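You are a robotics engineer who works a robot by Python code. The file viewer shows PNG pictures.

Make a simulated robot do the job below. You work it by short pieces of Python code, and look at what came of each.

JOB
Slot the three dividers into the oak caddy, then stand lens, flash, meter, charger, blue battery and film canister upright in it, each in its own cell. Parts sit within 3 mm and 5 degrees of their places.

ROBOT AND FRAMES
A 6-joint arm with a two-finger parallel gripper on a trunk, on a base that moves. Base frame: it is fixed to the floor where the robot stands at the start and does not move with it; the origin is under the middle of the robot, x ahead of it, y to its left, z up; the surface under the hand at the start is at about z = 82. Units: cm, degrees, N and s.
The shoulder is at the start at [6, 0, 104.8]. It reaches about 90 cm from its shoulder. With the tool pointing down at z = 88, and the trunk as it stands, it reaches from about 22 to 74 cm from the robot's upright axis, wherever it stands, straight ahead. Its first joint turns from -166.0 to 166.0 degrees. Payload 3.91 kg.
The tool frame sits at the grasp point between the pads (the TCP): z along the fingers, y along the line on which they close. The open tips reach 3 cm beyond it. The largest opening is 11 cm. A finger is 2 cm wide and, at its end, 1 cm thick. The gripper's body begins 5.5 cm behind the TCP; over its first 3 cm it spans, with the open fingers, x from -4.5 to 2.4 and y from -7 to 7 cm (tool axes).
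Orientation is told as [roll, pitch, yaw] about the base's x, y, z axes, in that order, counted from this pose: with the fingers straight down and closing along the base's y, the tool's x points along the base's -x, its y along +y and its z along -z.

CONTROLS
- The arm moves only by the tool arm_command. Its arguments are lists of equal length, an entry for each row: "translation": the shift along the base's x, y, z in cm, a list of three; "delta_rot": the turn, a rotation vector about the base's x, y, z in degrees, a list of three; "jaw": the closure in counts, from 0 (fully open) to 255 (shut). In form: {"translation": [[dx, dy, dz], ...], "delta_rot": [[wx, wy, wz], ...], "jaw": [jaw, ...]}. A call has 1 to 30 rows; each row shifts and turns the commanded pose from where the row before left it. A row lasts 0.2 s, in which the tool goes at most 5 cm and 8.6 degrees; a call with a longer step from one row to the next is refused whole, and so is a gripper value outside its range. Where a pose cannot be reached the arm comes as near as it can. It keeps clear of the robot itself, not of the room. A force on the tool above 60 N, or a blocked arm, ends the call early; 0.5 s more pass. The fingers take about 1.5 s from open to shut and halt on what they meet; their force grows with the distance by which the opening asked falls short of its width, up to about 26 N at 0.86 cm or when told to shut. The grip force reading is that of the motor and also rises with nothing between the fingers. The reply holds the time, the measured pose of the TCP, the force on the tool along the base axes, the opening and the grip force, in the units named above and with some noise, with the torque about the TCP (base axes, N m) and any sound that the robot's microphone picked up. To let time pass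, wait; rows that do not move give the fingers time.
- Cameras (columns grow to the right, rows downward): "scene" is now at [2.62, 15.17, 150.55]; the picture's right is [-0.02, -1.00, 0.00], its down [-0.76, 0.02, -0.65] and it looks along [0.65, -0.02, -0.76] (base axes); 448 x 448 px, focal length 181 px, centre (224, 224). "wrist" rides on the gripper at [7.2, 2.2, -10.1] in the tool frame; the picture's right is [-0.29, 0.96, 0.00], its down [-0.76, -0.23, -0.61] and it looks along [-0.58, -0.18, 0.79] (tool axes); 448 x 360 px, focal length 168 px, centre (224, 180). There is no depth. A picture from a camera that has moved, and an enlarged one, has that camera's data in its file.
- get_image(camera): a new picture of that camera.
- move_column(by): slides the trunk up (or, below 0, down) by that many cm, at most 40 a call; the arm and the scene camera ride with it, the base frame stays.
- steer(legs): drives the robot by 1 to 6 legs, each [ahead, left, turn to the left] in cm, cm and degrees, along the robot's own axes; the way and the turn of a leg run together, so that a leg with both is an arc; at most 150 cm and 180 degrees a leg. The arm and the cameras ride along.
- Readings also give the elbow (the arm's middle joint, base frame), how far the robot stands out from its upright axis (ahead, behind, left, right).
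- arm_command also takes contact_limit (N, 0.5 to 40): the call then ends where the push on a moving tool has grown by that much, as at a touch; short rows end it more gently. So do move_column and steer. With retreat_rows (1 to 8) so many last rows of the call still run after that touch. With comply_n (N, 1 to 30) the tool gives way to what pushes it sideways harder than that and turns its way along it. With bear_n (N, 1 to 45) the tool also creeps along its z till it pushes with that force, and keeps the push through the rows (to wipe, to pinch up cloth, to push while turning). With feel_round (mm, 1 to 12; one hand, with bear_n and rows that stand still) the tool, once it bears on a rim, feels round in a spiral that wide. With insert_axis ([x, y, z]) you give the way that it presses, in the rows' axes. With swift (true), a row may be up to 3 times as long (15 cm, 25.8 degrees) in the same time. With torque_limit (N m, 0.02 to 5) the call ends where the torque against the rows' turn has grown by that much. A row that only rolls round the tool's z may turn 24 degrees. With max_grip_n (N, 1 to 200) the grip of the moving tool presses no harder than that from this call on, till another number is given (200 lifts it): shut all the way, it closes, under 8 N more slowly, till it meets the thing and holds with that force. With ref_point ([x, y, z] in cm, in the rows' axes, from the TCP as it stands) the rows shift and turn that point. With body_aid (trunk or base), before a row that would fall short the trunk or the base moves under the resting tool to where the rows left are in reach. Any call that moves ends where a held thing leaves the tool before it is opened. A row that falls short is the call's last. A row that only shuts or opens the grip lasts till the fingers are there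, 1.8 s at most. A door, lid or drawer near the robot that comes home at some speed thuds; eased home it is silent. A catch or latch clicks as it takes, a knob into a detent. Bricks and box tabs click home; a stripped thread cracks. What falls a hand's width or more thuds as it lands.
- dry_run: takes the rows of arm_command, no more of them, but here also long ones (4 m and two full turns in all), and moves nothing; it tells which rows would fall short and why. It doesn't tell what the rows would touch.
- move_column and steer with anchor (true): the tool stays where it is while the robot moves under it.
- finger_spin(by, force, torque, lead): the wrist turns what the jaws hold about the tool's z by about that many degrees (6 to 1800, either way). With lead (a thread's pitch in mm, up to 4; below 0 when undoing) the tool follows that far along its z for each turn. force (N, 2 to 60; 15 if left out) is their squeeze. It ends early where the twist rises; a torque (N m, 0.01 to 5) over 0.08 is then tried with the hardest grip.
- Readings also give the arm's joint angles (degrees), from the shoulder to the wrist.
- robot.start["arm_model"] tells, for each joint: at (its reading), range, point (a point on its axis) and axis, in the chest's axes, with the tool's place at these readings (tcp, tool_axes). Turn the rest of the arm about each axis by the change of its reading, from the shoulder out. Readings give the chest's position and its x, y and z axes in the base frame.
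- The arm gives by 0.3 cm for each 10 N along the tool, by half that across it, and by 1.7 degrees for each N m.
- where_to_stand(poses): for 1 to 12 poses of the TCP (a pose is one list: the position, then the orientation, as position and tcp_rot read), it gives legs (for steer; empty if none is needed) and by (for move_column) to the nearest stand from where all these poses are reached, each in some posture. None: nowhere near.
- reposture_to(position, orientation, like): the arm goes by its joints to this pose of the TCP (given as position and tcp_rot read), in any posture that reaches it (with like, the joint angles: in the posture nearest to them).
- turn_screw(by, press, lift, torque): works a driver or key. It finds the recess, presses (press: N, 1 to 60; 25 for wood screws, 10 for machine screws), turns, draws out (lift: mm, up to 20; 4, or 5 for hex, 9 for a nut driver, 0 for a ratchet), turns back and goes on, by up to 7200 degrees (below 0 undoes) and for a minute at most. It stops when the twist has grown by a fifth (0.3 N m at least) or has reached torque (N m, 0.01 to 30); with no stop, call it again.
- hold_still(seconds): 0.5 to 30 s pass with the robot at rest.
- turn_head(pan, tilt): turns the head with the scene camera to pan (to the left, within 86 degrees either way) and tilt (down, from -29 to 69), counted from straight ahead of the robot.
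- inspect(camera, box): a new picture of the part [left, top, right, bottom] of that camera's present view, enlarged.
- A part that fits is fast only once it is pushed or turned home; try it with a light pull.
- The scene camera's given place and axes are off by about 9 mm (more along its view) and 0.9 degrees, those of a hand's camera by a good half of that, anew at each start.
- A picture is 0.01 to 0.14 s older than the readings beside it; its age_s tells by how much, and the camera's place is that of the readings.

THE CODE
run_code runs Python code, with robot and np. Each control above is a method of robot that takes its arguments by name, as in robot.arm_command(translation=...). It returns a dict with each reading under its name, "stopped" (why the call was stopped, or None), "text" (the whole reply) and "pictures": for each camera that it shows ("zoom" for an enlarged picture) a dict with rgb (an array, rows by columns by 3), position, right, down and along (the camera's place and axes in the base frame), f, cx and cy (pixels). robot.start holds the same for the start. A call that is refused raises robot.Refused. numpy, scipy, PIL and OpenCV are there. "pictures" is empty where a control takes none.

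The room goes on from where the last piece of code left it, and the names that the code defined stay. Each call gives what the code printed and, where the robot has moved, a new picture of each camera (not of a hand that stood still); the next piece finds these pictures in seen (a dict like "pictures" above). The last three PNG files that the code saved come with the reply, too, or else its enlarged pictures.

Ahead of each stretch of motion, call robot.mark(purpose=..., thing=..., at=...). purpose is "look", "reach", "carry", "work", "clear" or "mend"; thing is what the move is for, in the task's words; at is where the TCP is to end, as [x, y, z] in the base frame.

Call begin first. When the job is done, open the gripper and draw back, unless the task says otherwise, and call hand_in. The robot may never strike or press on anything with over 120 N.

Request:
begin()

```text
The code runs in /workdir/runs/start0.
time: 0.0
position: [41.37, 7.56, 109.42]
tcp_rot: [0.0, 0.0, 0.0]
force: [-0.1, 1.1, -0.1]
ft_torque: [-0.01, 0.04, -0.02]
opening: 10.98
grip_force: 0.0
joint angles: [-12.0, 11.4, 0.0, 92.8, 0.0, 75.7, 12.0]
elbow: [10.05, 1.13, 141.01]
trunk travel left (down, up): [-48.8, 10.2]
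robot x, y, heading: [0.15, 0.14, 0.0]
stands out: [45.9, 29.6, 29.6, 29.6]
chest position: [-0.0, 0.09, 104.74]
chest axes: [[1.0, 0.0, -0.0004], [0.0, 1.0, -0.0006], [0.0004, 0.0006, 1.0]]
head pan, tilt: [-1.4, 49.5]
at 0 s; pictures: scene, wrist
```

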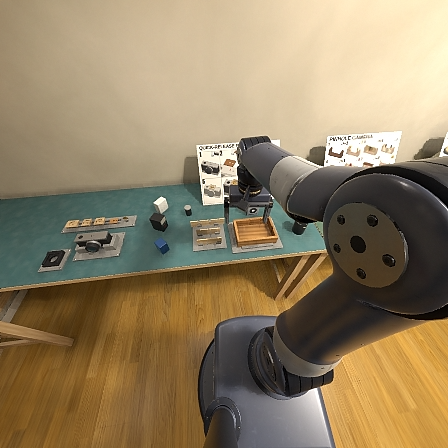

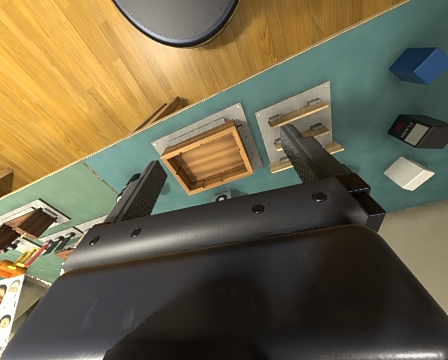

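```python
print(robot.start.keys())
print(robot.start['arm_model'])
from PIL import Image
def save(p,name):
    Image.fromarray(p['rgb']).save(name)
r=robot.inspect(camera='scene',box=[140,170,290,270])
p=r['pictures']['zoom'];print(p['rgb'].shape,{k:v for k,v in p.items() if k!='rgb'});save(p,'a.png')
r=robot.inspect(camera='scene',box=[30,190,150,290])
p=r['pictures']['zoom'];save(p,'b.png')
r=robot.inspect(camera='wrist',box=[140,70,350,220])
p=r['pictures']['zoom'];save(p,'c.png')
```

```text
dict_keys(['stopped', 'text', 'time', 'position', 'tcp_rot', 'force', 'ft_torque', 'opening', 'grip_force', 'joint angles', 'elbow', 'trunk travel left (down, up)', 'robot x, y, heading', 'stands out', 'chest position', 'chest axes', 'head pan, tilt', 'pictures', 'arm_model'])
{'at': [-11.99, 11.44, 0.0, 92.83, -0.01, 75.73, 11.99], 'range': [[-164.0, 164.0], [-84.0, 118.0], [0.0, 0.0], [2.0, 152.0], [-164.0, 164.0], [-115.0, 115.0], [-172.0, 172.0]], 'point': [[5.97, -0.05, -16.54], [5.96, -0.06, 0.02], [8.08, 0.38, 10.72], [10.14, 0.81, 36.29], [19.61, 2.82, 30.74], [41.27, 7.43, 25.12], [41.27, 7.43, 18.12]], 'axis': [[0.0004, 0.0006, -1.0], [-0.2078, 0.9782, 0.0005], [0.0, 0.0, 0.0], [-0.2078, 0.9782, 0.0005], [0.9481, 0.2015, -0.2461], [-0.2078, 0.9782, 0.0004], [0.0004, 0.0005, -1.0]], 'slides': [False, False, False, False, False, False, False], 'tcp': [41.28, 7.44, 4.62], 'tool_axes': [[-1.0, 0.0, -0.0004], [0.0, 1.0, 0.0005], [0.0004, 0.0005, -1.0]]}
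(448, 448, 3) {'position': array([  2.62,  15.17, 150.55]), 'right': array([-2.370e-02, -9.997e-01,  6.000e-04]), 'down': array([-0.7607,  0.0177, -0.6489]), 'along': array([ 0.6487, -0.0158, -0.7609]), 'f': 540.1, 'cx': 250.9, 'cy': 235.9, 'age_s': 0.043}
at 0 s; pictures: a.png, b.png, c.png
```

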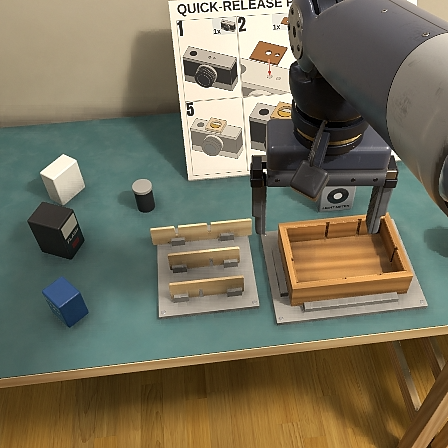

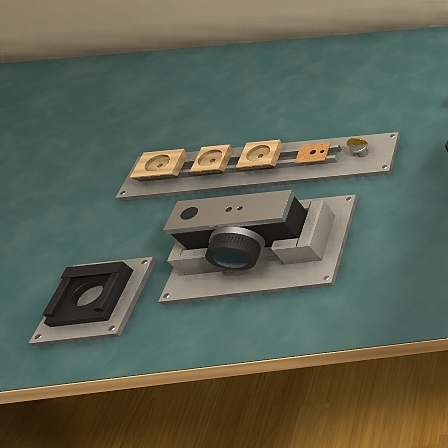

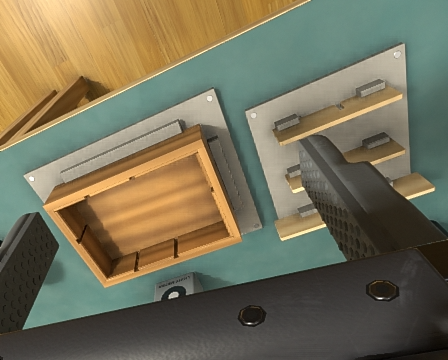

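```python
def zoom(cam,box,name=None,scale=2):
    r=robot.inspect(camera=cam,box=[int(b) for b in box])
    p=r['pictures']['zoom']
    if name:
        im=Image.fromarray(p['rgb'])
        im=im.resize((im.width*scale,im.height*scale),Image.BICUBIC)
        im.save(name)
    return p
S={}
S['rack']=zoom('scene',[186,210,232,256],'a.png')
S['caddy']=zoom('scene',[226,200,286,260],'b.png')
S['right']=zoom('scene',[250,170,350,270],'c.png')
```

```text
at 0 s; pictures: a.png, b.png, c.png
```

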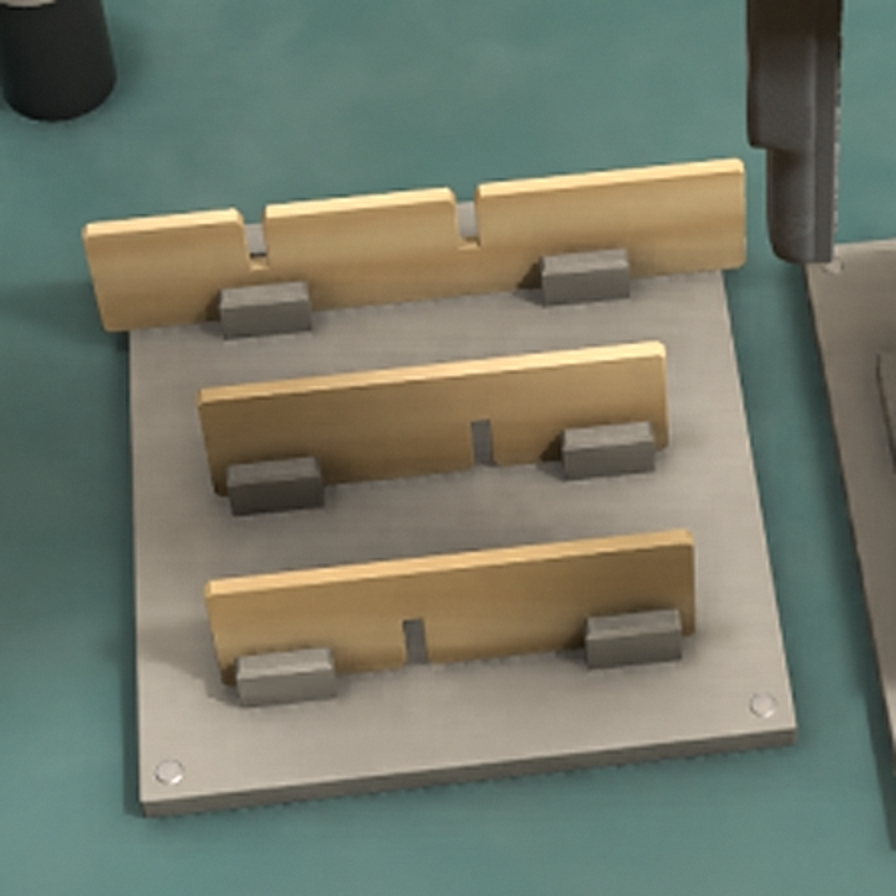

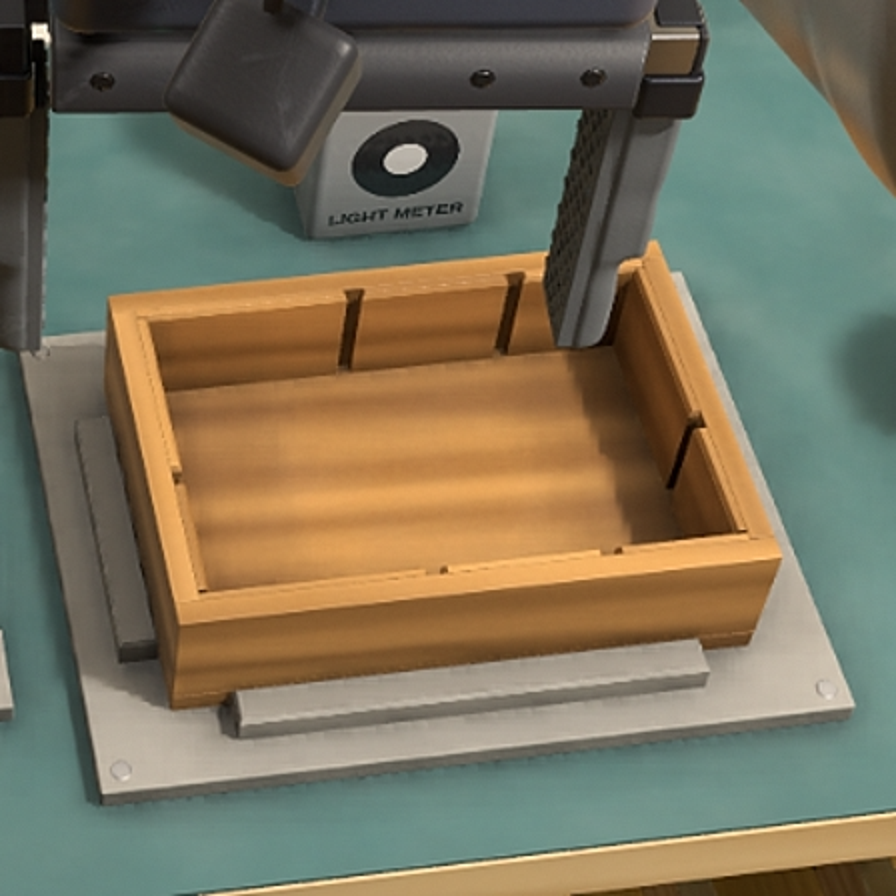

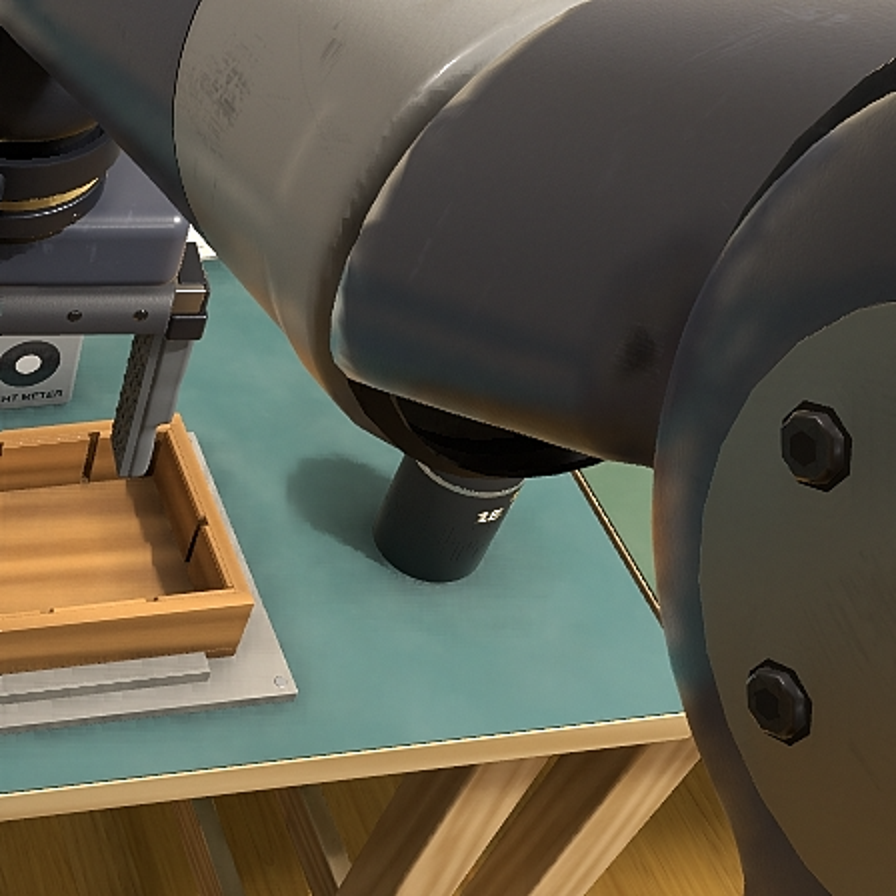

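```python
W={}
W['caddy']=zoom('wrist',[145,100,270,200],'a.png')
W['rack']=zoom('wrist',[245,76,370,176],'b.png')
S['left']=zoom('scene',[140,192,204,256],'c.png')
for k in W: print({a:v for a,v in W[k].items() if a!='rgb'},W[k]['rgb'].shape)
```

```text
{'position': array([ 34.16,   9.86, 119.43]), 'right': array([2.895e-01, 9.572e-01, 1.000e-04]), 'down': array([ 0.7603, -0.2299,  0.6076]), 'along': array([ 0.5816, -0.1758, -0.7943]), 'f': 601.5, 'cx': 283.1, 'cy': 287.5, 'age_s': 0.053} (360, 448, 3)
{'position': array([ 34.16,   9.86, 119.43]), 'right': array([2.895e-01, 9.572e-01, 1.000e-04]), 'down': array([ 0.7603, -0.2299,  0.6076]), 'along': array([ 0.5816, -0.1758, -0.7943]), 'f': 601.5, 'cx': -75.3, 'cy': 373.5, 'age_s': 0.053} (360, 448, 3)
at 0 s; pictures: a.png, b.png, c.png
```

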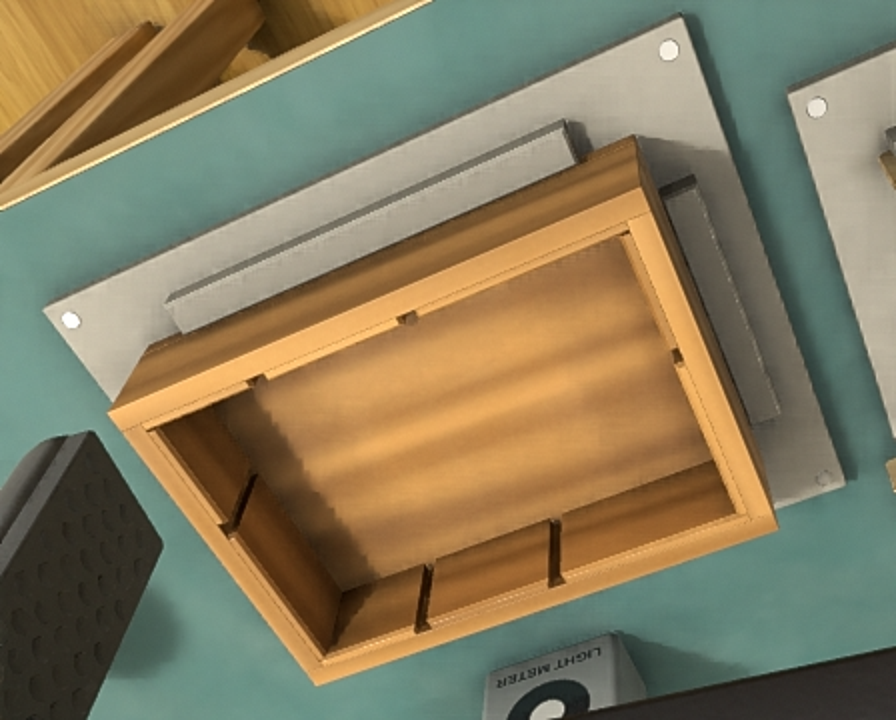

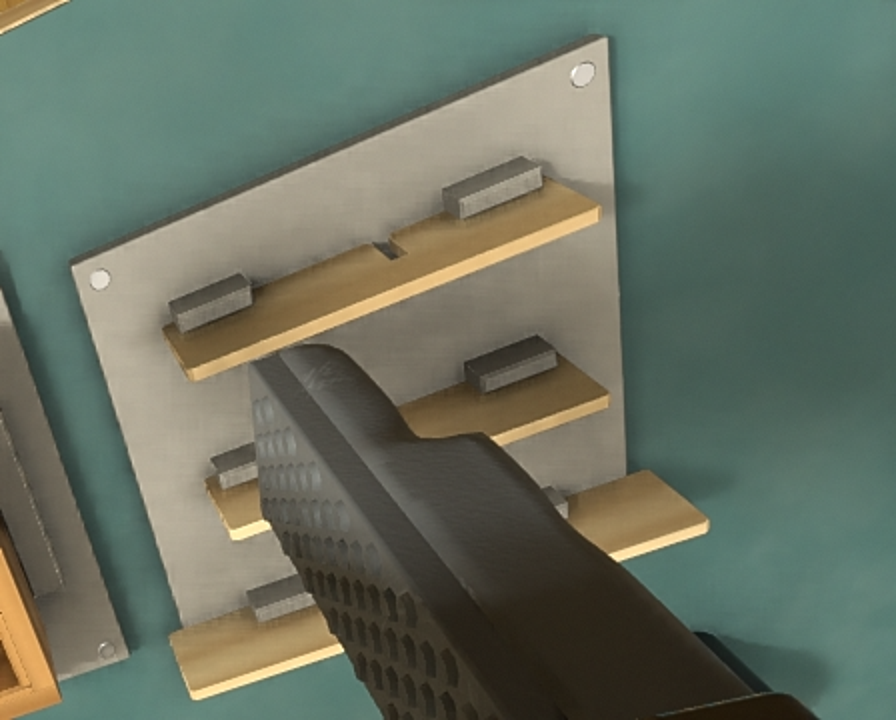

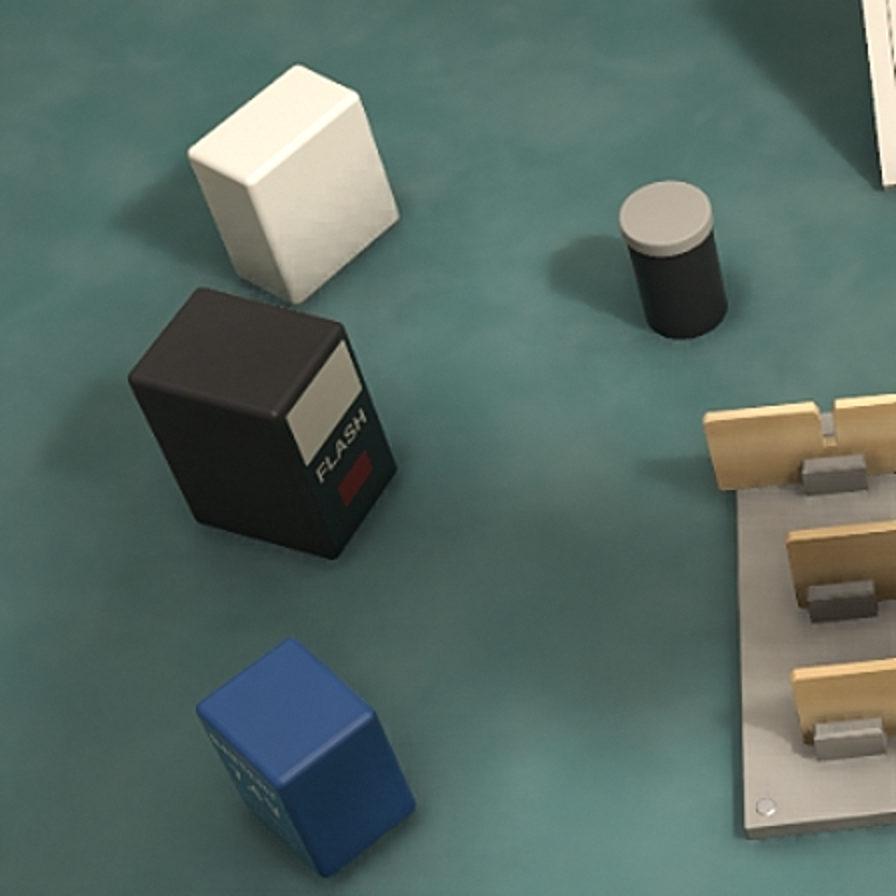

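```python
np.set_printoptions(precision=2,suppress=True,linewidth=150)
def ray(p,u,v,s=2):
    u=u/s;v=v/s
    d=np.array(p['along'])+np.array(p['right'])*(u-p['cx'])/p['f']+np.array(p['down'])*(v-p['cy'])/p['f']
    return np.array(p['position'],float),d/np.linalg.norm(d)
def onz(p,u,v,z,s=2):
    o,d=ray(p,u,v,s);return o+d*(z-o[2])/d[2]
def tri(rays):
    A=np.zeros((3,3));b=np.zeros(3)
    for o,d in rays:
        M=np.eye(3)-np.outer(d,d);A+=M;b+=M@o
    x=np.linalg.solve(A,b)
    return x,[np.linalg.norm(np.cross(x-o,d)) for o,d in rays]
def proj(p,X,s=2):
    d=np.array(X,float)-p['position'];z=d@p['along']
    return np.array([p['cx']+p['f']*(d@p['right'])/z,p['cy']+p['f']*(d@p['down'])/z]).T*s
pairs={'cFL':('caddy',(179,623),(641,187)),'cFR':('caddy',(782,556),(108,412)),'cBR':('caddy',(655,241),(317,686)),'cBL':('caddy',(108,297),(778,528)),
'sFL':('caddy',(121,769),(669,49)),'sFR':('caddy',(826,689),(71,319)),'sBL':('caddy',(41,352),(824,478)),
'rFL':('rack',(169,772),(582,73)),'rFR':('rack',(763,705),(99,279)),
'd1L':('rack',(206,587),(600,213)),'d1R':('rack',(692,534),(192,374)),
'd2L':('rack',(199,395),(609,400)),'d2R':('rack',(665,346),(233,535)),
'd3L':('rack',(84,230),(709,525)),'d3R':('rack',(743,163),(193,694))}
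for k,(n,a,b) in pairs.items():
    print(k,*tri([ray(S[n],*a),ray(W[n],*b)]))
```

```text
cFL [44.68  8.53 89.98] [np.float64(0.07647799512191572), np.float64(0.0764779951219134)]
cFR [47.68 -8.87 87.91] [np.float64(0.4111560241358457), np.float64(0.4111560241358442)]
cBR [60.96 -8.06 86.67] [np.float64(0.47778277934615887), np.float64(0.47778277934617946)]
cBL [53.13  9.99 93.78] [np.float64(0.09014199001262369), np.float64(0.09014199001262824)]
sFL [42.94 10.01 85.4 ] [np.float64(0.06424323845649407), np.float64(0.06424323845649228)]
sFR [ 46.09 -10.84  83.46] [np.float64(0.3952079203713833), np.float64(0.3952079203713804)]
sBL [55.41 11.68 88.77] [np.float64(0.09776618069377106), np.float64(0.09776618069376695)]
rFL [44.5  26.5  84.64] [np.float64(0.23130668035103194), np.float64(0.23130668035104435)]
rFR [45.56 13.58 85.51] [np.float64(0.03348632826956272), np.float64(0.033486328269555124)]
d1L [46.84 25.45 88.21] [np.float64(0.26739491602840787), np.float64(0.26739491602841886)]
d1R [47.23 15.04 89.56] [np.float64(0.08282889646993466), np.float64(0.08282889646994052)]
d2L [51.96 25.98 88.33] [np.float64(0.3188544767500514), np.float64(0.3188544767500431)]
d2R [51.83 15.51 90.17] [np.float64(0.17490702031965322), np.float64(0.17490702031963518)]
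d3L [56.92 29.08 88.24] [np.float64(0.39039494580328693), np.float64(0.390394945803286)]
d3R [55.73 13.66 91.72] [np.float64(0.26479677337981883), np.float64(0.2647967733798031)]
at 0 s; pictures: none, as the robot has not moved
```

```python
for k,(n,a,b) in pairs.items():
    z={'c':87.5,'s':82.8,'r':82.8,'d':86.5}[k[0]]
    print(k,onz(S[n],*a,z),onz(W[n],*b,z))
W['left']=zoom('wrist',[328,30,448,200],'a.png')
S['poster']=zoom('scene',[190,135,265,210],'b.png')
S['full']=robot.get_image(camera='scene')['pictures']['scene']
W['full']=robot.get_image(camera='wrist')['pictures']['wrist']
Image.fromarray(W['full']['rgb']).resize((896,720),Image.BICUBIC).save('c.png')
```

```text
cFL [46.39  8.18 87.5 ] [45.59  8.5  87.5 ]
cFR [48.33 -9.41 87.5 ] [47.57 -8.69 87.5 ]
cBR [60.78 -8.08 87.5 ] [59.75 -7.24 87.5 ]
cBL [58.8   9.49 87.5 ] [57.69  9.93 87.5 ]
sFL [44.53  9.74 82.8 ] [43.63 10.09 82.8 ]
sFR [ 46.81 -11.48  82.8 ] [ 46.08 -10.8   82.8 ]
sBL [60.6  11.42 82.8 ] [59.46 11.94 82.8 ]
rFL [45.88 26.99 82.8 ] [44.88 27.16 82.8 ]
rFR [47.37 13.55 82.8 ] [46.45 13.85 82.8 ]
d1L [48.33 25.92 86.5 ] [47.31 26.06 86.5 ]
d1R [49.53 15.11 86.5 ] [48.51 15.49 86.5 ]
d2L [53.78 26.49 86.5 ] [52.67 26.67 86.5 ]
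d2R [55.   15.66 86.5 ] [53.89 16.07 86.5 ]
d3L [58.94 29.65 86.5 ] [57.71 29.86 86.5 ]
d3R [60.76 13.69 86.5 ] [59.46 14.18 86.5 ]
at 0 s; pictures: a.png, b.png, c.png
```

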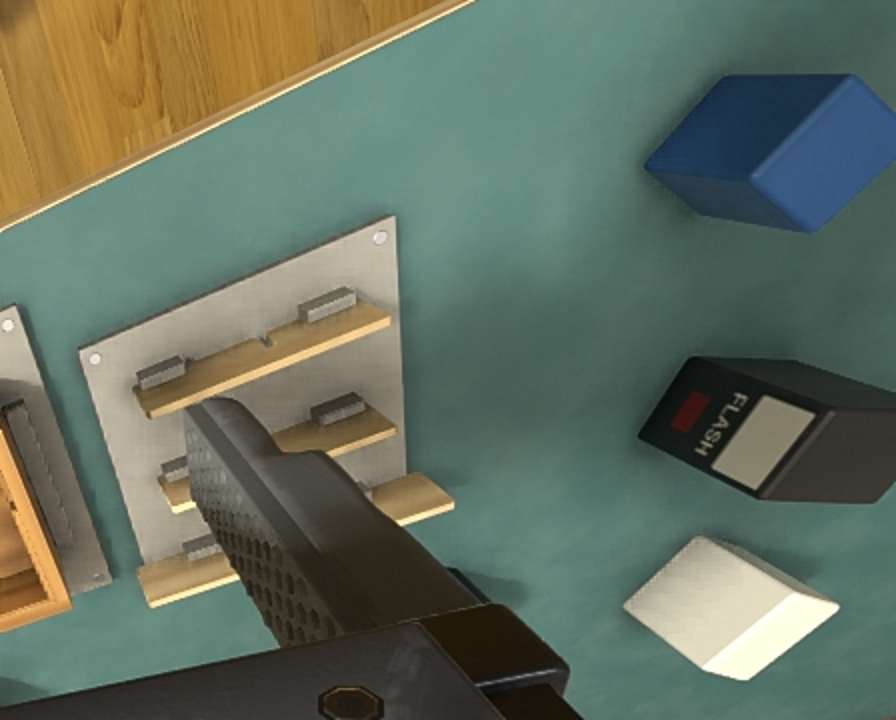

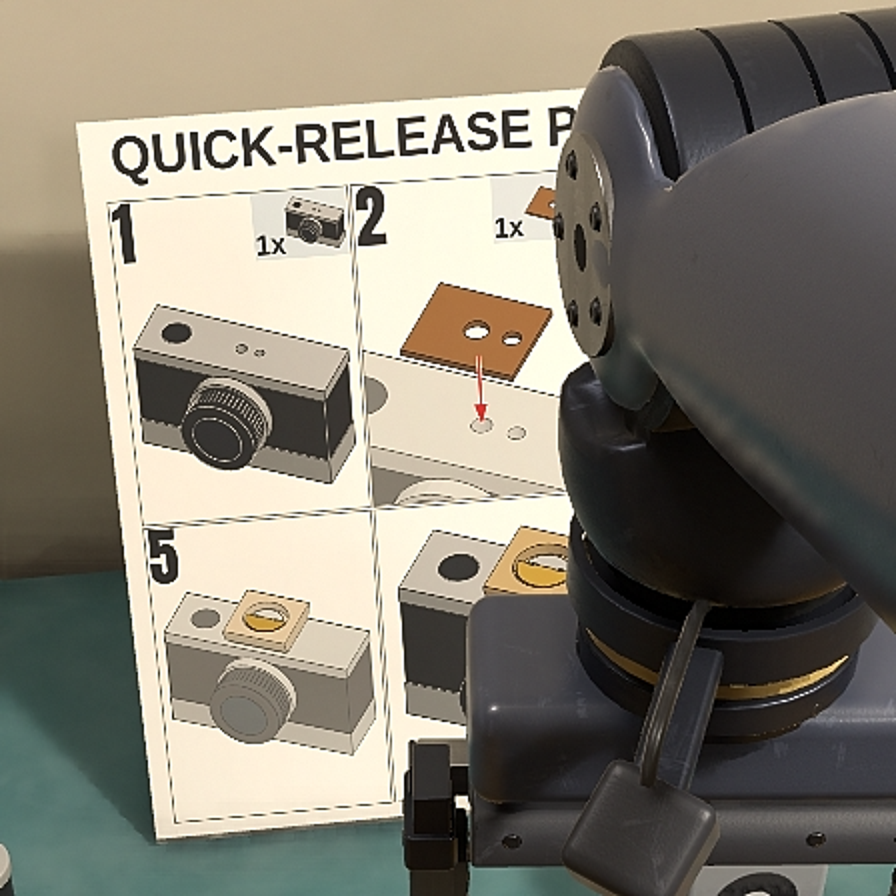

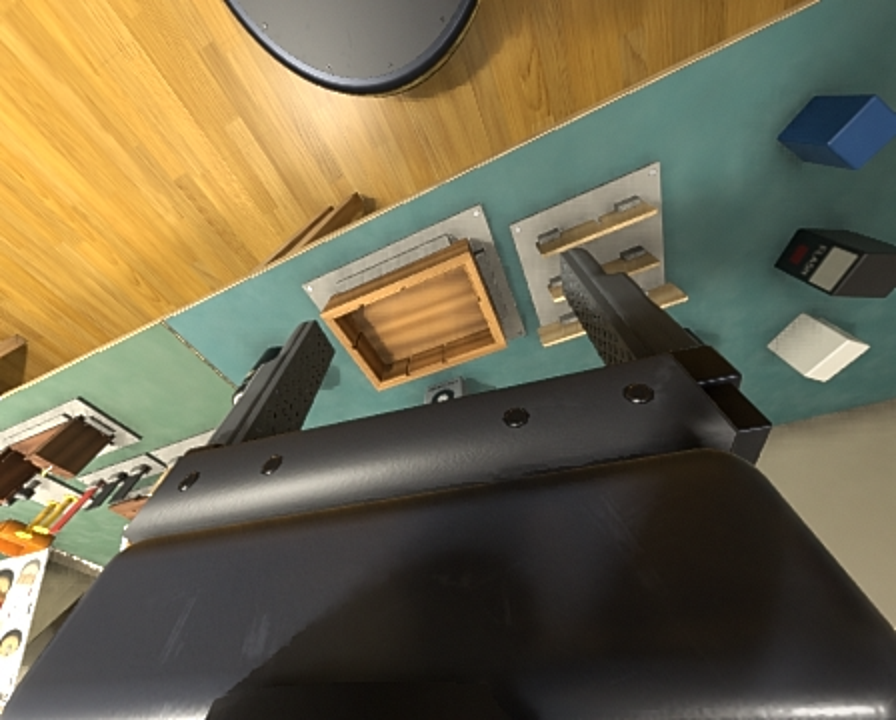

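```python
import time, cv2, pickle
t=time.time()
r=robot.inspect(camera='wrist',box=[74.6667,60,149.3333,120]);p=r['pictures']['zoom'];print(time.time()-t,{k:v for k,v in p.items() if k!='rgb'})
print(r.keys());print(r['text'])
for i in range(4):
    r=robot.get_image(camera='wrist');p=r['pictures']['wrist'];print(r.get('position'),r.get('tcp_rot'),p['position'].tolist(),p['along'].tolist(),p['f'])
```

```text
0.40119409561157227 {'position': array([ 34.16,   9.86, 119.43]), 'right': array([0.29, 0.96, 0.  ]), 'down': array([ 0.76, -0.23,  0.61]), 'along': array([ 0.58, -0.18, -0.79]), 'f': 1007.0, 'cx': 896.0, 'cy': 720.0, 'age_s': 0.053}
dict_keys(['stopped', 'text', '6.00 times; it has an f, cx and cy of its own', 'pictures'])
6.00 times; it has an f, cx and cy of its own
None None [34.16, 9.86, 119.43] [0.5816, -0.1758, -0.7943] 167.8
None None [34.16, 9.86, 119.43] [0.5816, -0.1758, -0.7943] 167.8
None None [34.16, 9.86, 119.43] [0.5816, -0.1758, -0.7943] 167.8
None None [34.16, 9.86, 119.43] [0.5816, -0.1758, -0.7943] 167.8
at 0 s; pictures: 015_zoom.png
```

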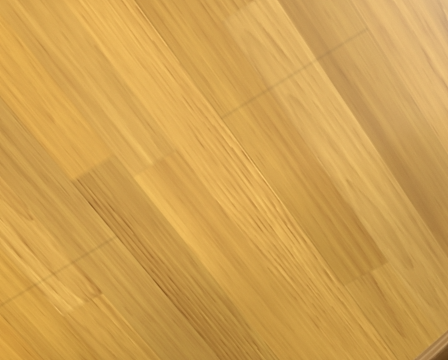

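```python
V={}
last=robot.start
def mosaic(cam,name,cols=range(6),rows=range(6)):
    Wd,Hd=(448,360) if cam=='wrist' else (448,448)
    big=np.zeros((Hd*6,Wd*6,3),np.uint8)
    for i in rows:
        for j in cols:
            p=robot.inspect(camera=cam,box=[j*Wd/6,i*Hd/6,(j+1)*Wd/6,(i+1)*Hd/6])['pictures']['zoom']
            big[i*Hd:(i+1)*Hd,j*Wd:(j+1)*Wd]=p['rgb']
    q=dict(p);q['rgb']=big;q['cx']=Wd*3;q['cy']=Hd*3;q['cam']=cam
    q['tcp']=np.array(last['position']);q['rot']=np.array(last['tcp_rot']);q['opening']=last['opening']
    V[name]=q
    pickle.dump(q,open(name+'.pkl','wb'))
    return q
from PIL import ImageDraw
def crop(name,box,fn,scale=None,pts=None,lines=None,grid=50,gamma=1.0):
    q=V[name];l,t,r_,b=[int(x) for x in box]
    if scale is None: scale=min(1000/(r_-l),1000/(b-t))
    a=q['rgb']
    im=Image.fromarray(a).crop((l,t,r_,b))
    if gamma!=1: im=im.point(lambda v:255*(v/255)**gamma)
    im=im.resize((int(round((r_-l)*scale)),int(round((b-t)*scale))),Image.BICUBIC)
    d=ImageDraw.Draw(im)
    if grid:
        for x in range((l//grid+1)*grid,r_,grid):
            d.line([((x-l)*scale,0),((x-l)*scale,8)],fill=(255,0,0));d.text(((x-l)*scale+2,8),str(x),fill=(255,255,0))
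        for y in range((t//grid+1)*grid,b,grid):
            d.line([(0,(y-t)*scale),(8,(y-t)*scale)],fill=(255,0,0));d.text((10,(y-t)*scale-4),str(y),fill=(255,255,0))
    for P in (pts if pts is not None else []):
        x,y=(P[0]-l)*scale,(P[1]-t)*scale
        d.line([(x-5,y),(x+5,y)],fill=(255,0,0));d.line([(x,y-5),(x,y+5)],fill=(255,0,0))
    for L in (lines if lines is not None else []):
        col=L[2] if len(L)>2 else (255,0,255)
        d.line([((L[0][0]-l)*scale-.5,(L[0][1]-t)*scale-.5),((L[1][0]-l)*scale-.5,(L[1][1]-t)*scale-.5)],fill=col)
    im.save(fn)
mosaic('wrist','w0',rows=range(0,5));mosaic('scene','s0',cols=range(0,5),rows=range(1,4))
crop('s0',[1350,1250,1720,1530],'a.png',3)
crop('w0',[880,600,1600,1200],'b.png',1.5)
```

```text
at 0 s; pictures: a.png, b.png
```

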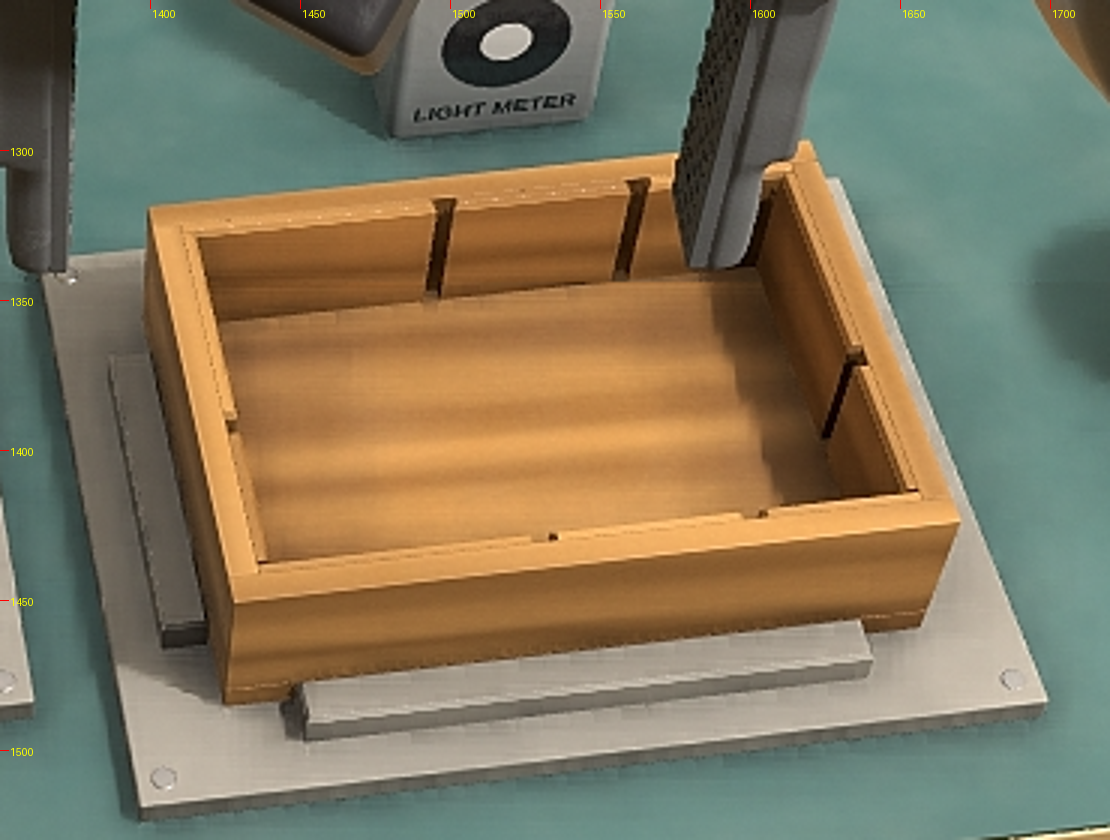

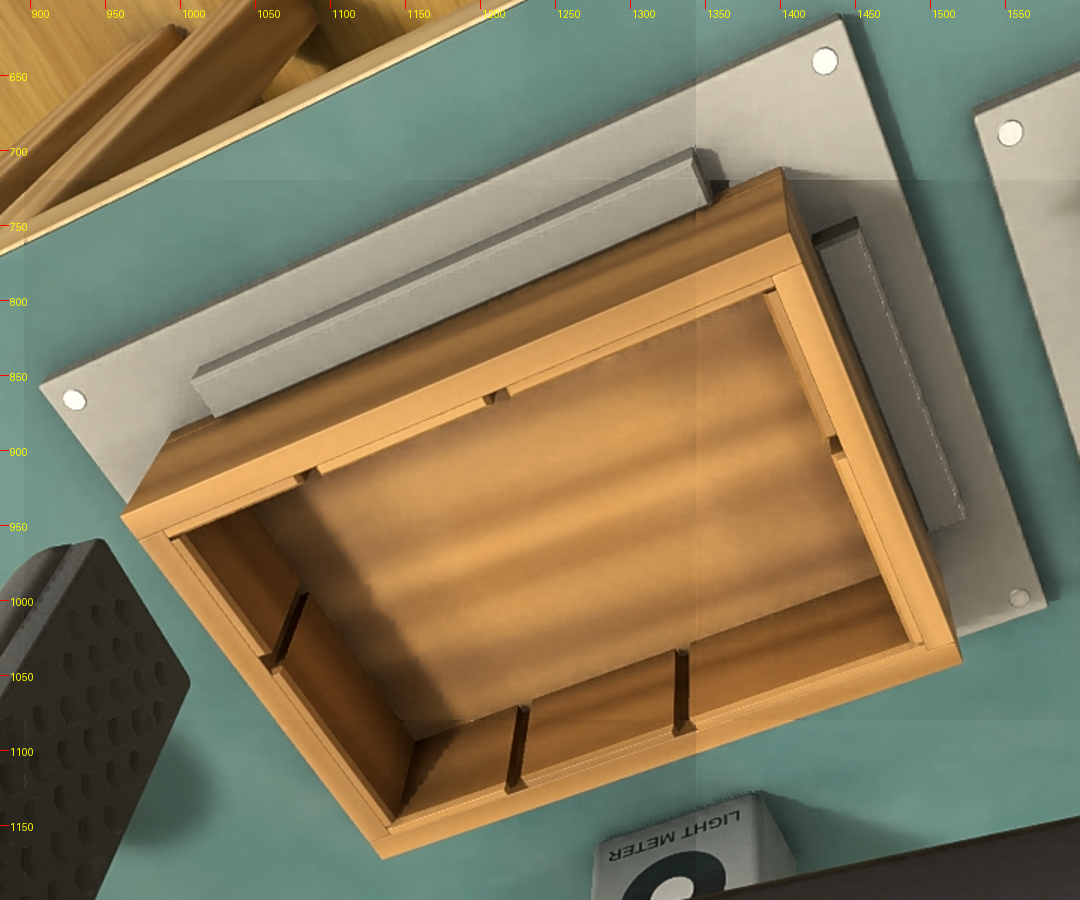

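```python
from scipy.spatial.transform import Rotation as Rot
R0=np.diag([-1.,1,-1])
def Rof(rpy): return Rot.from_euler('xyz',rpy,degrees=True).as_matrix()@R0
cmd={'p':np.array(robot.start['position'],float),'r':np.array([0.,0,0]),'jaw':0}
def jawof(op): return int(round(np.clip(255*(1-op/11.0),0,255)))
def show(r):
    print({k:r[k] for k in ['time','stopped','position','tcp_rot','force','ft_torque','opening','grip_force','joint angles'] if k in r})
    for l in r['text'].split('\n'):
        if l.split(':')[0] not in ('time','position','tcp_rot','force','ft_torque','opening','grip_force','joint angles','elbow','trunk travel left (down, up)','robot x, y, heading','stands out','chest position','chest axes','head pan, tilt'): print('  >',l)
def rows_of(P,Rs,J):
    T=[];D=[];p=cmd['p'];r=cmd['r']
    for a,b in zip(P,Rs):
        T.append((np.array(a)-p).tolist());D.append(Rot.from_matrix(Rof(b)@Rof(r).T).as_rotvec(degrees=True).tolist());p=np.array(a);r=b
    return dict(translation=T,delta_rot=D,jaw=[int(round(j)) for j in J])
LOG=[]
def send(P,Rs,J,**kw):
    global last
    for i in range(0,len(P),30):
        rw=rows_of(P[i:i+30],Rs[i:i+30],J[i:i+30])
        r=robot.arm_command(**rw,**kw);last=r
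        cmd['p']=np.array(P[i:i+30][-1],float);cmd['r']=np.array(Rs[i:i+30][-1],float);cmd['jaw']=rw['jaw'][-1]
        LOG.append((dict(cmd),{k:v for k,v in r.items() if k!='pictures'}))
        if r['stopped']:
            cmd['p']=np.array(r['position'],float);cmd['r']=np.array(r['tcp_rot'],float);break
    show(r);return r
def plan(way,vmax=3.5,wmax=7.5,smooth=2,ramp=2):
    # way: list of (pos, rpy or yaw, jaw); corners are rounded, ends eased
    K=[np.r_[cmd['p'],cmd['r'],cmd['jaw']]]
    for p,r,j in way:
        r=[0,0,r] if np.isscalar(r) else r
        K.append(np.r_[p,r,K[-1][6] if j is None else j])
    K=np.array(K,float)
    d=[max(np.linalg.norm(b[:3]-a[:3])/vmax,np.linalg.norm(b[3:6]-a[3:6])/wmax,1e-3) for a,b in zip(K[:-1],K[1:])]
    s=np.r_[0,np.cumsum(d)];n=int(np.ceil(s[-1]));s=s*n/s[-1]
    out=[]
    for k in range(1,n+smooth+1):
        ts=np.linspace(k-smooth,k,21)
        out.append([np.interp(ts,s,K[:,c]).mean() for c in range(7)])
    out=np.array(out)
    return out[:,:3],out[:,3:6],out[:,6]
def go(way,vmax=3.5,wmax=7.5,smooth=2,still=0,**kw):
    P,Rs,J=plan(way,vmax,wmax,smooth)
    if still: P=np.r_[P,[P[-1]]*still];Rs=np.r_[Rs,[Rs[-1]]*still];J=np.r_[J,[J[-1]]*still]
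    return send(P,Rs,J,**kw)
def dry(way):
    P=[w[0] for w in way];Rs=[[0,0,w[1]] if np.isscalar(w[1]) else w[1] for w in way]
    print(robot.dry_run(**rows_of(P,Rs,[cmd['jaw']]*len(P)))['text'])
print(onz(S['poster'],157,840,82),onz(S['left'],688,310,82))
dry([([57,20.5,102],-83.7),([58.6,22,88],-83.7),([58.6,22,97],-83.7),([55,10,97],6),([52.6,0.6,97],96.3),([52.6,0.6,88],96.3)])
robot.mark(purpose='reach',thing='long divider',at=[58.6,22,88])
r=go([([57,20.5,102],-83.7,jawof(3.2))])
mosaic('wrist','w1',rows=range(0,5));mosaic('scene','s1',cols=range(1,5),rows=range(2,4))
print(cmd)
crop('w1',[0,0,2688,1800],'a.png',0.4,grid=200)
crop('s1',[1300,1050,1950,1550],'b.png',1.6)
```

```text
[74.74 24.82 82.  ] [68.25 31.79 82.  ]
every row is in reach
{'time': 4.2, 'stopped': None, 'position': [56.85, 20.38, 101.96], 'tcp_rot': [-0.1, -0.1, -83.5], 'force': [-1.1, -0.3, 0.1], 'ft_torque': [-0.01, 0.0, -0.02], 'opening': 3.12, 'grip_force': 0.0, 'joint angles': [-21.9, 43.3, 0.0, 60.4, 0.0, 76.3, 105.5]}
  > joints allow a turn about the tool's z of: [60.0, -270.0]
{'p': array([ 57. ,  20.5, 102. ]), 'r': array([  0. ,   0. , -83.7]), 'jaw': 181}
at 4 s; pictures: scene, wrist, a.png, b.png
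```

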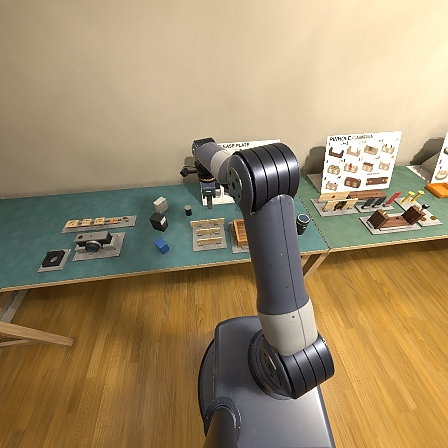

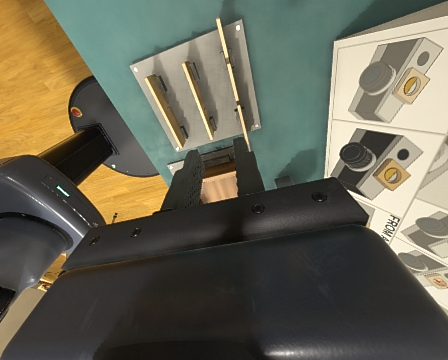

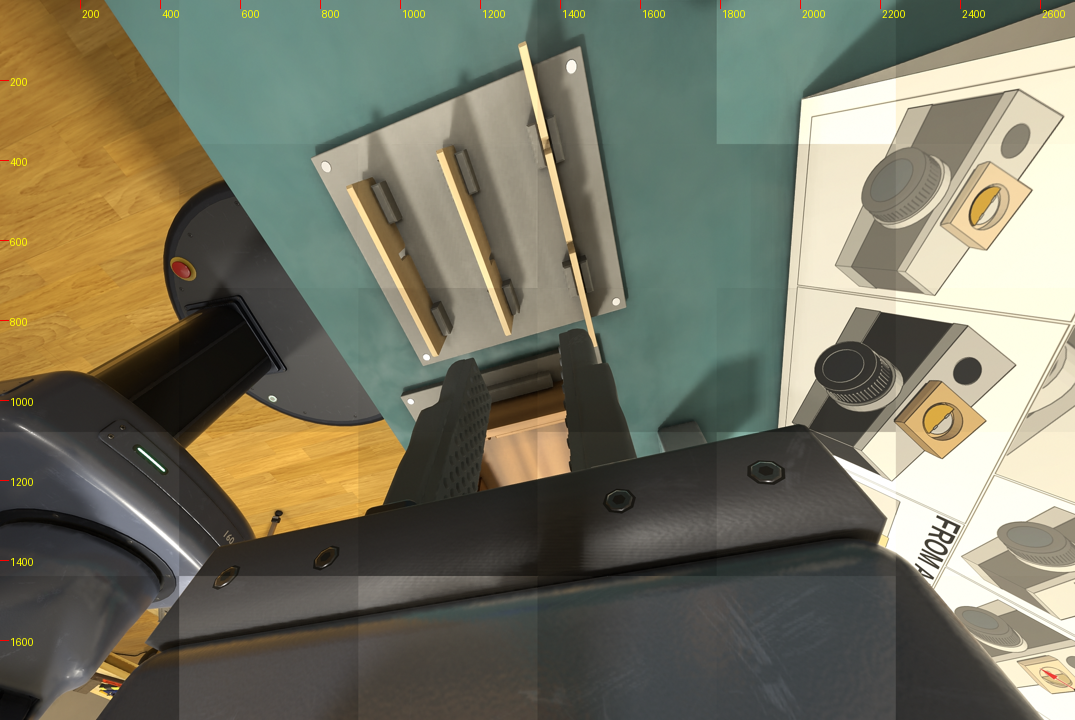

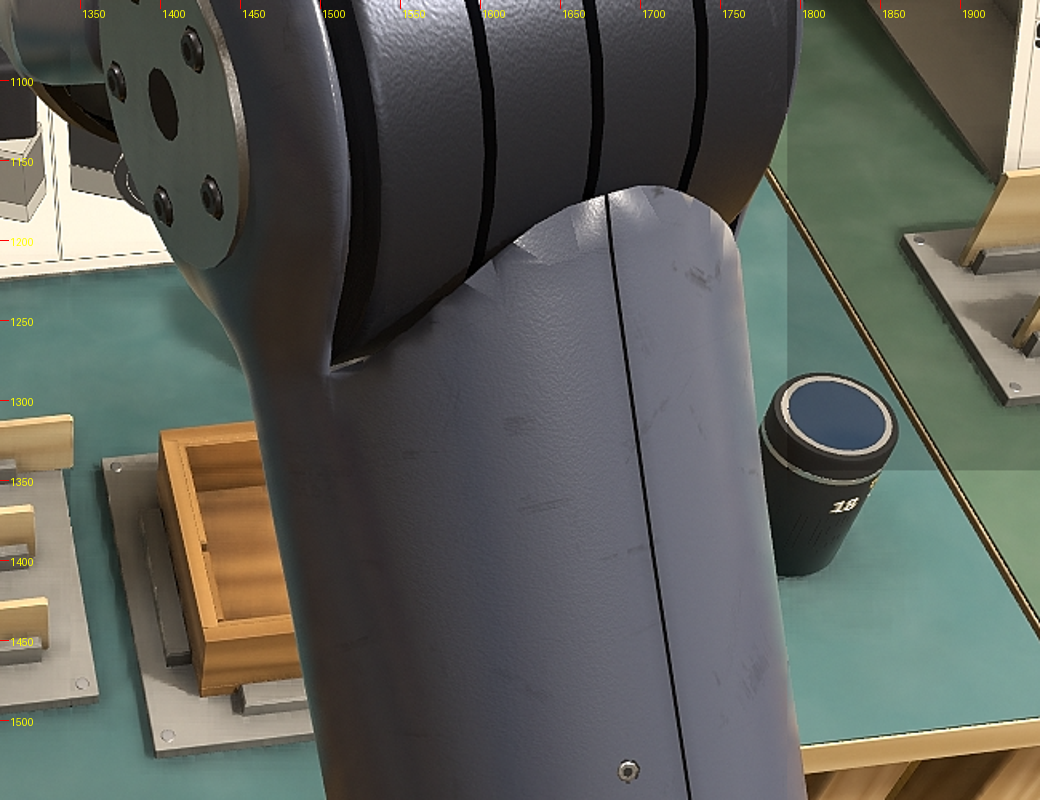

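```python
crop('w1',[760,330,1310,1030],'a.png',1.6)
crop('w1',[1200,80,1600,480],'b.png',2.5)
crop('w1',[1250,550,1650,950],'c.png',2.5)
print({k:v for k,v in V['w1'].items() if k!='rgb'});print({k:v for k,v in V['s1'].items() if k!='rgb'});print(last['text'])
```

```text
{'position': array([ 58.1 ,  28.09, 112.  ]), 'right': array([ 0.98, -0.18, -0.  ]), 'down': array([-0.14, -0.78,  0.61]), 'along': array([-0.11, -0.6 , -0.79]), 'f': 1006.5, 'cx': 1344, 'cy': 1080, 'age_s': 0.039, 'cam': 'wrist', 'tcp': array([ 56.85,  20.38, 101.96]), 'rot': array([ -0.1,  -0.1, -83.5]), 'opening': 3.12}
{'position': array([  2.7 ,  15.22, 150.55]), 'right': array([-0.02, -1.  ,  0.  ]), 'down': array([-0.76,  0.02, -0.65]), 'along': array([ 0.65, -0.02, -0.76]), 'f': 1084.4, 'cx': 1344, 'cy': 1344, 'age_s': 0.029, 'cam': 'scene', 'tcp': array([ 56.85,  20.38, 101.96]), 'rot': array([ -0.1,  -0.1, -83.5]), 'opening': 3.12}
time: 4.2
position: [56.85, 20.38, 101.96]
tcp_rot: [-0.1, -0.1, -83.5]
force: [-1.1, -0.3, 0.1]
ft_torque: [-0.01, 0.0, -0.02]
opening: 3.12
grip_force: 0.0
joint angles: [-21.9, 43.3, 0.0, 60.4, 0.0, 76.3, 105.5]
elbow: [27.07, 8.61, 133.54]
joints allow a turn about the tool's z of: [60.0, -270.0]
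trunk travel left (down, up): [-48.8, 10.2]
robot x, y, heading: [0.15, 0.14, 0.0]
stands out: [62.7, 29.6, 30.6, 29.6]
chest position: [0.05, 0.13, 104.74]
chest axes: [[1.0, 0.0, -0.0009], [0.0, 1.0, -0.0009], [0.0009, 0.0009, 1.0]]
head pan, tilt: [-1.4, 49.5]
at 4 s; pictures: a.png, b.png, c.png
```

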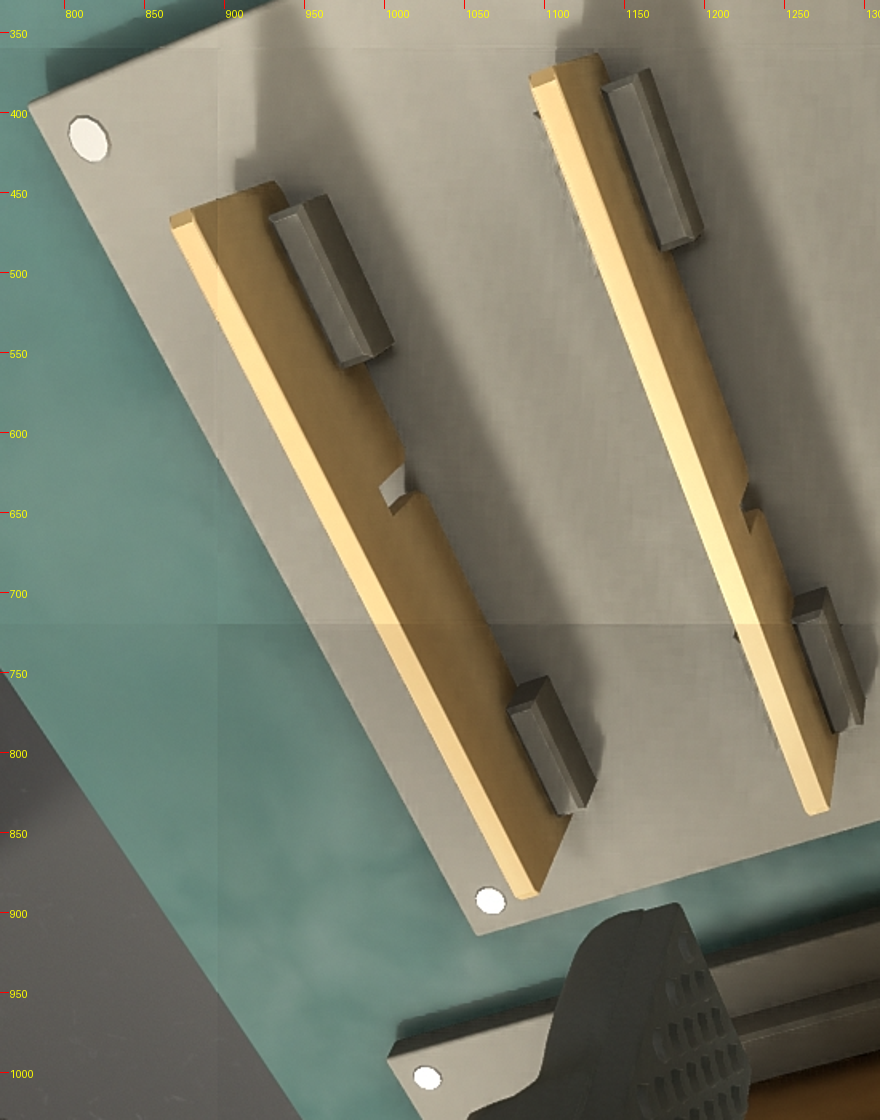

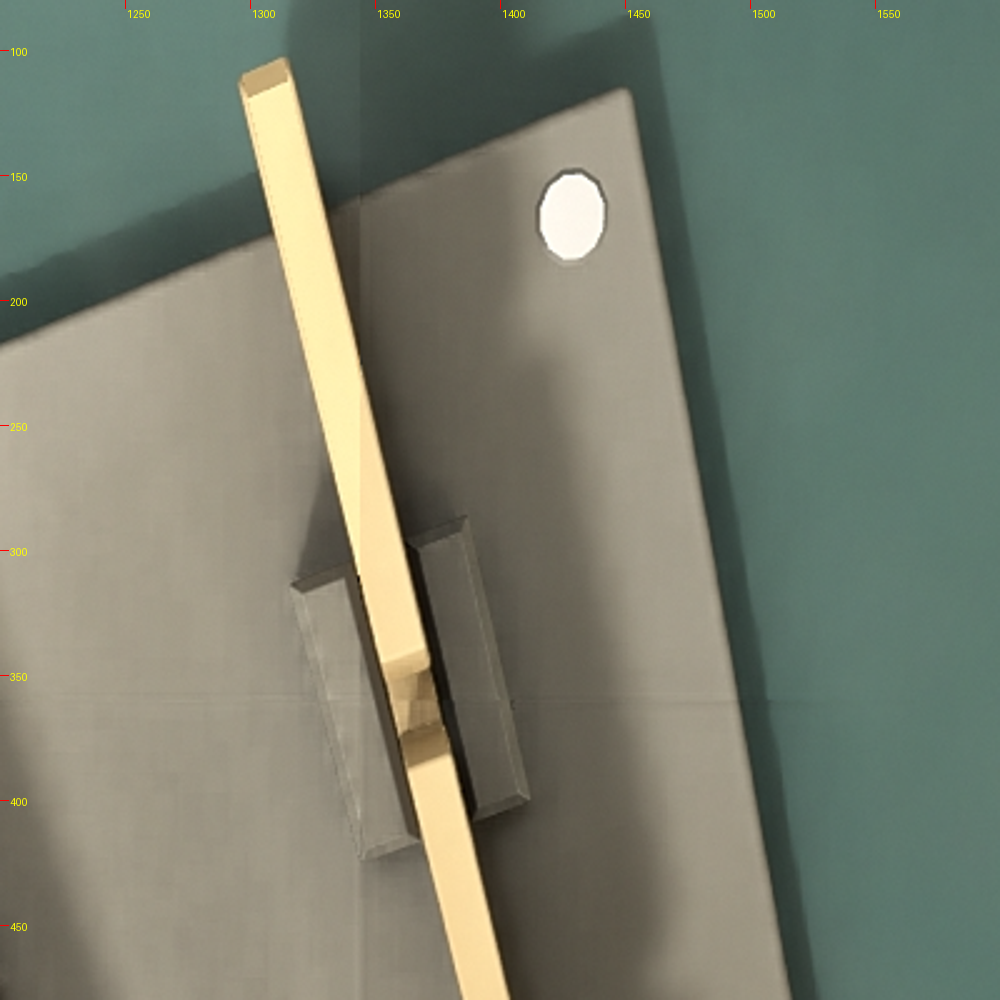

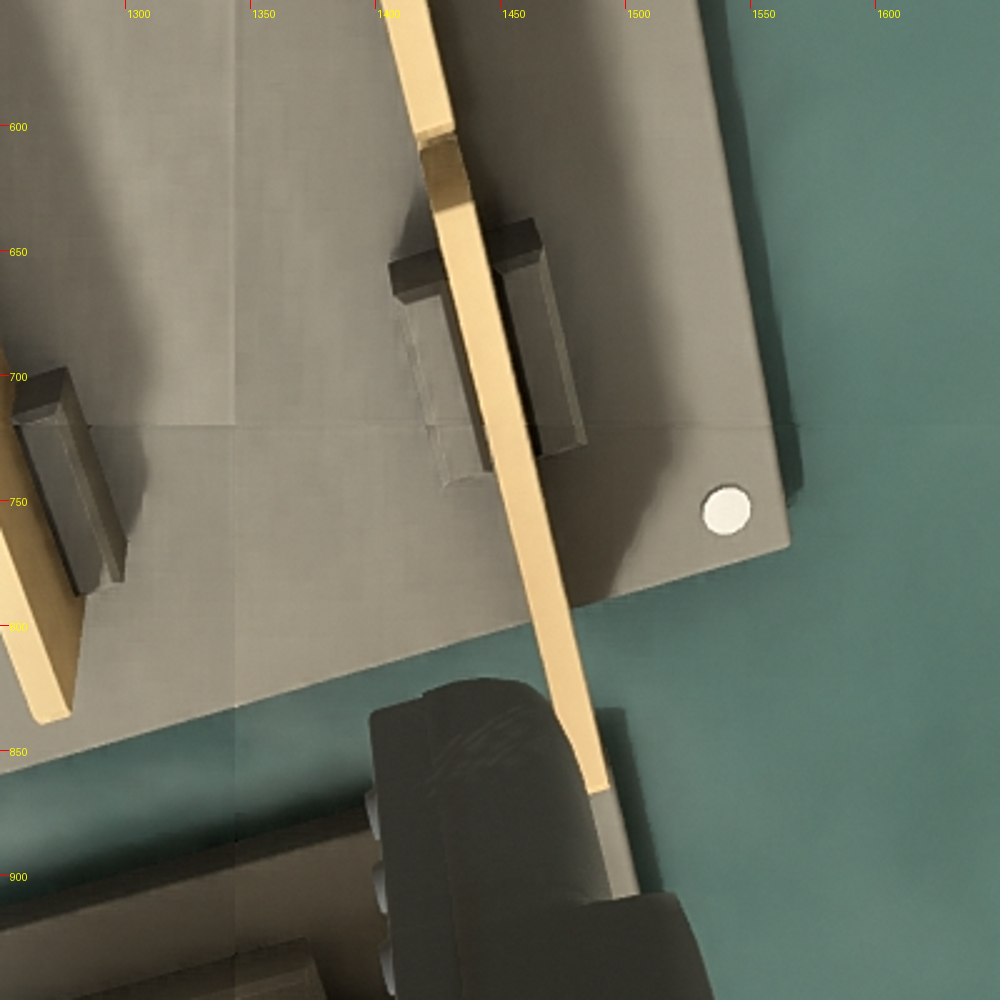

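```python
crop('w0',[1500,460,2100,1060],'a.png',1.8)
crop('s1',[1120,1290,1380,1530],'b.png',4)
```

```text
at 4 s; pictures: a.png, b.png
```

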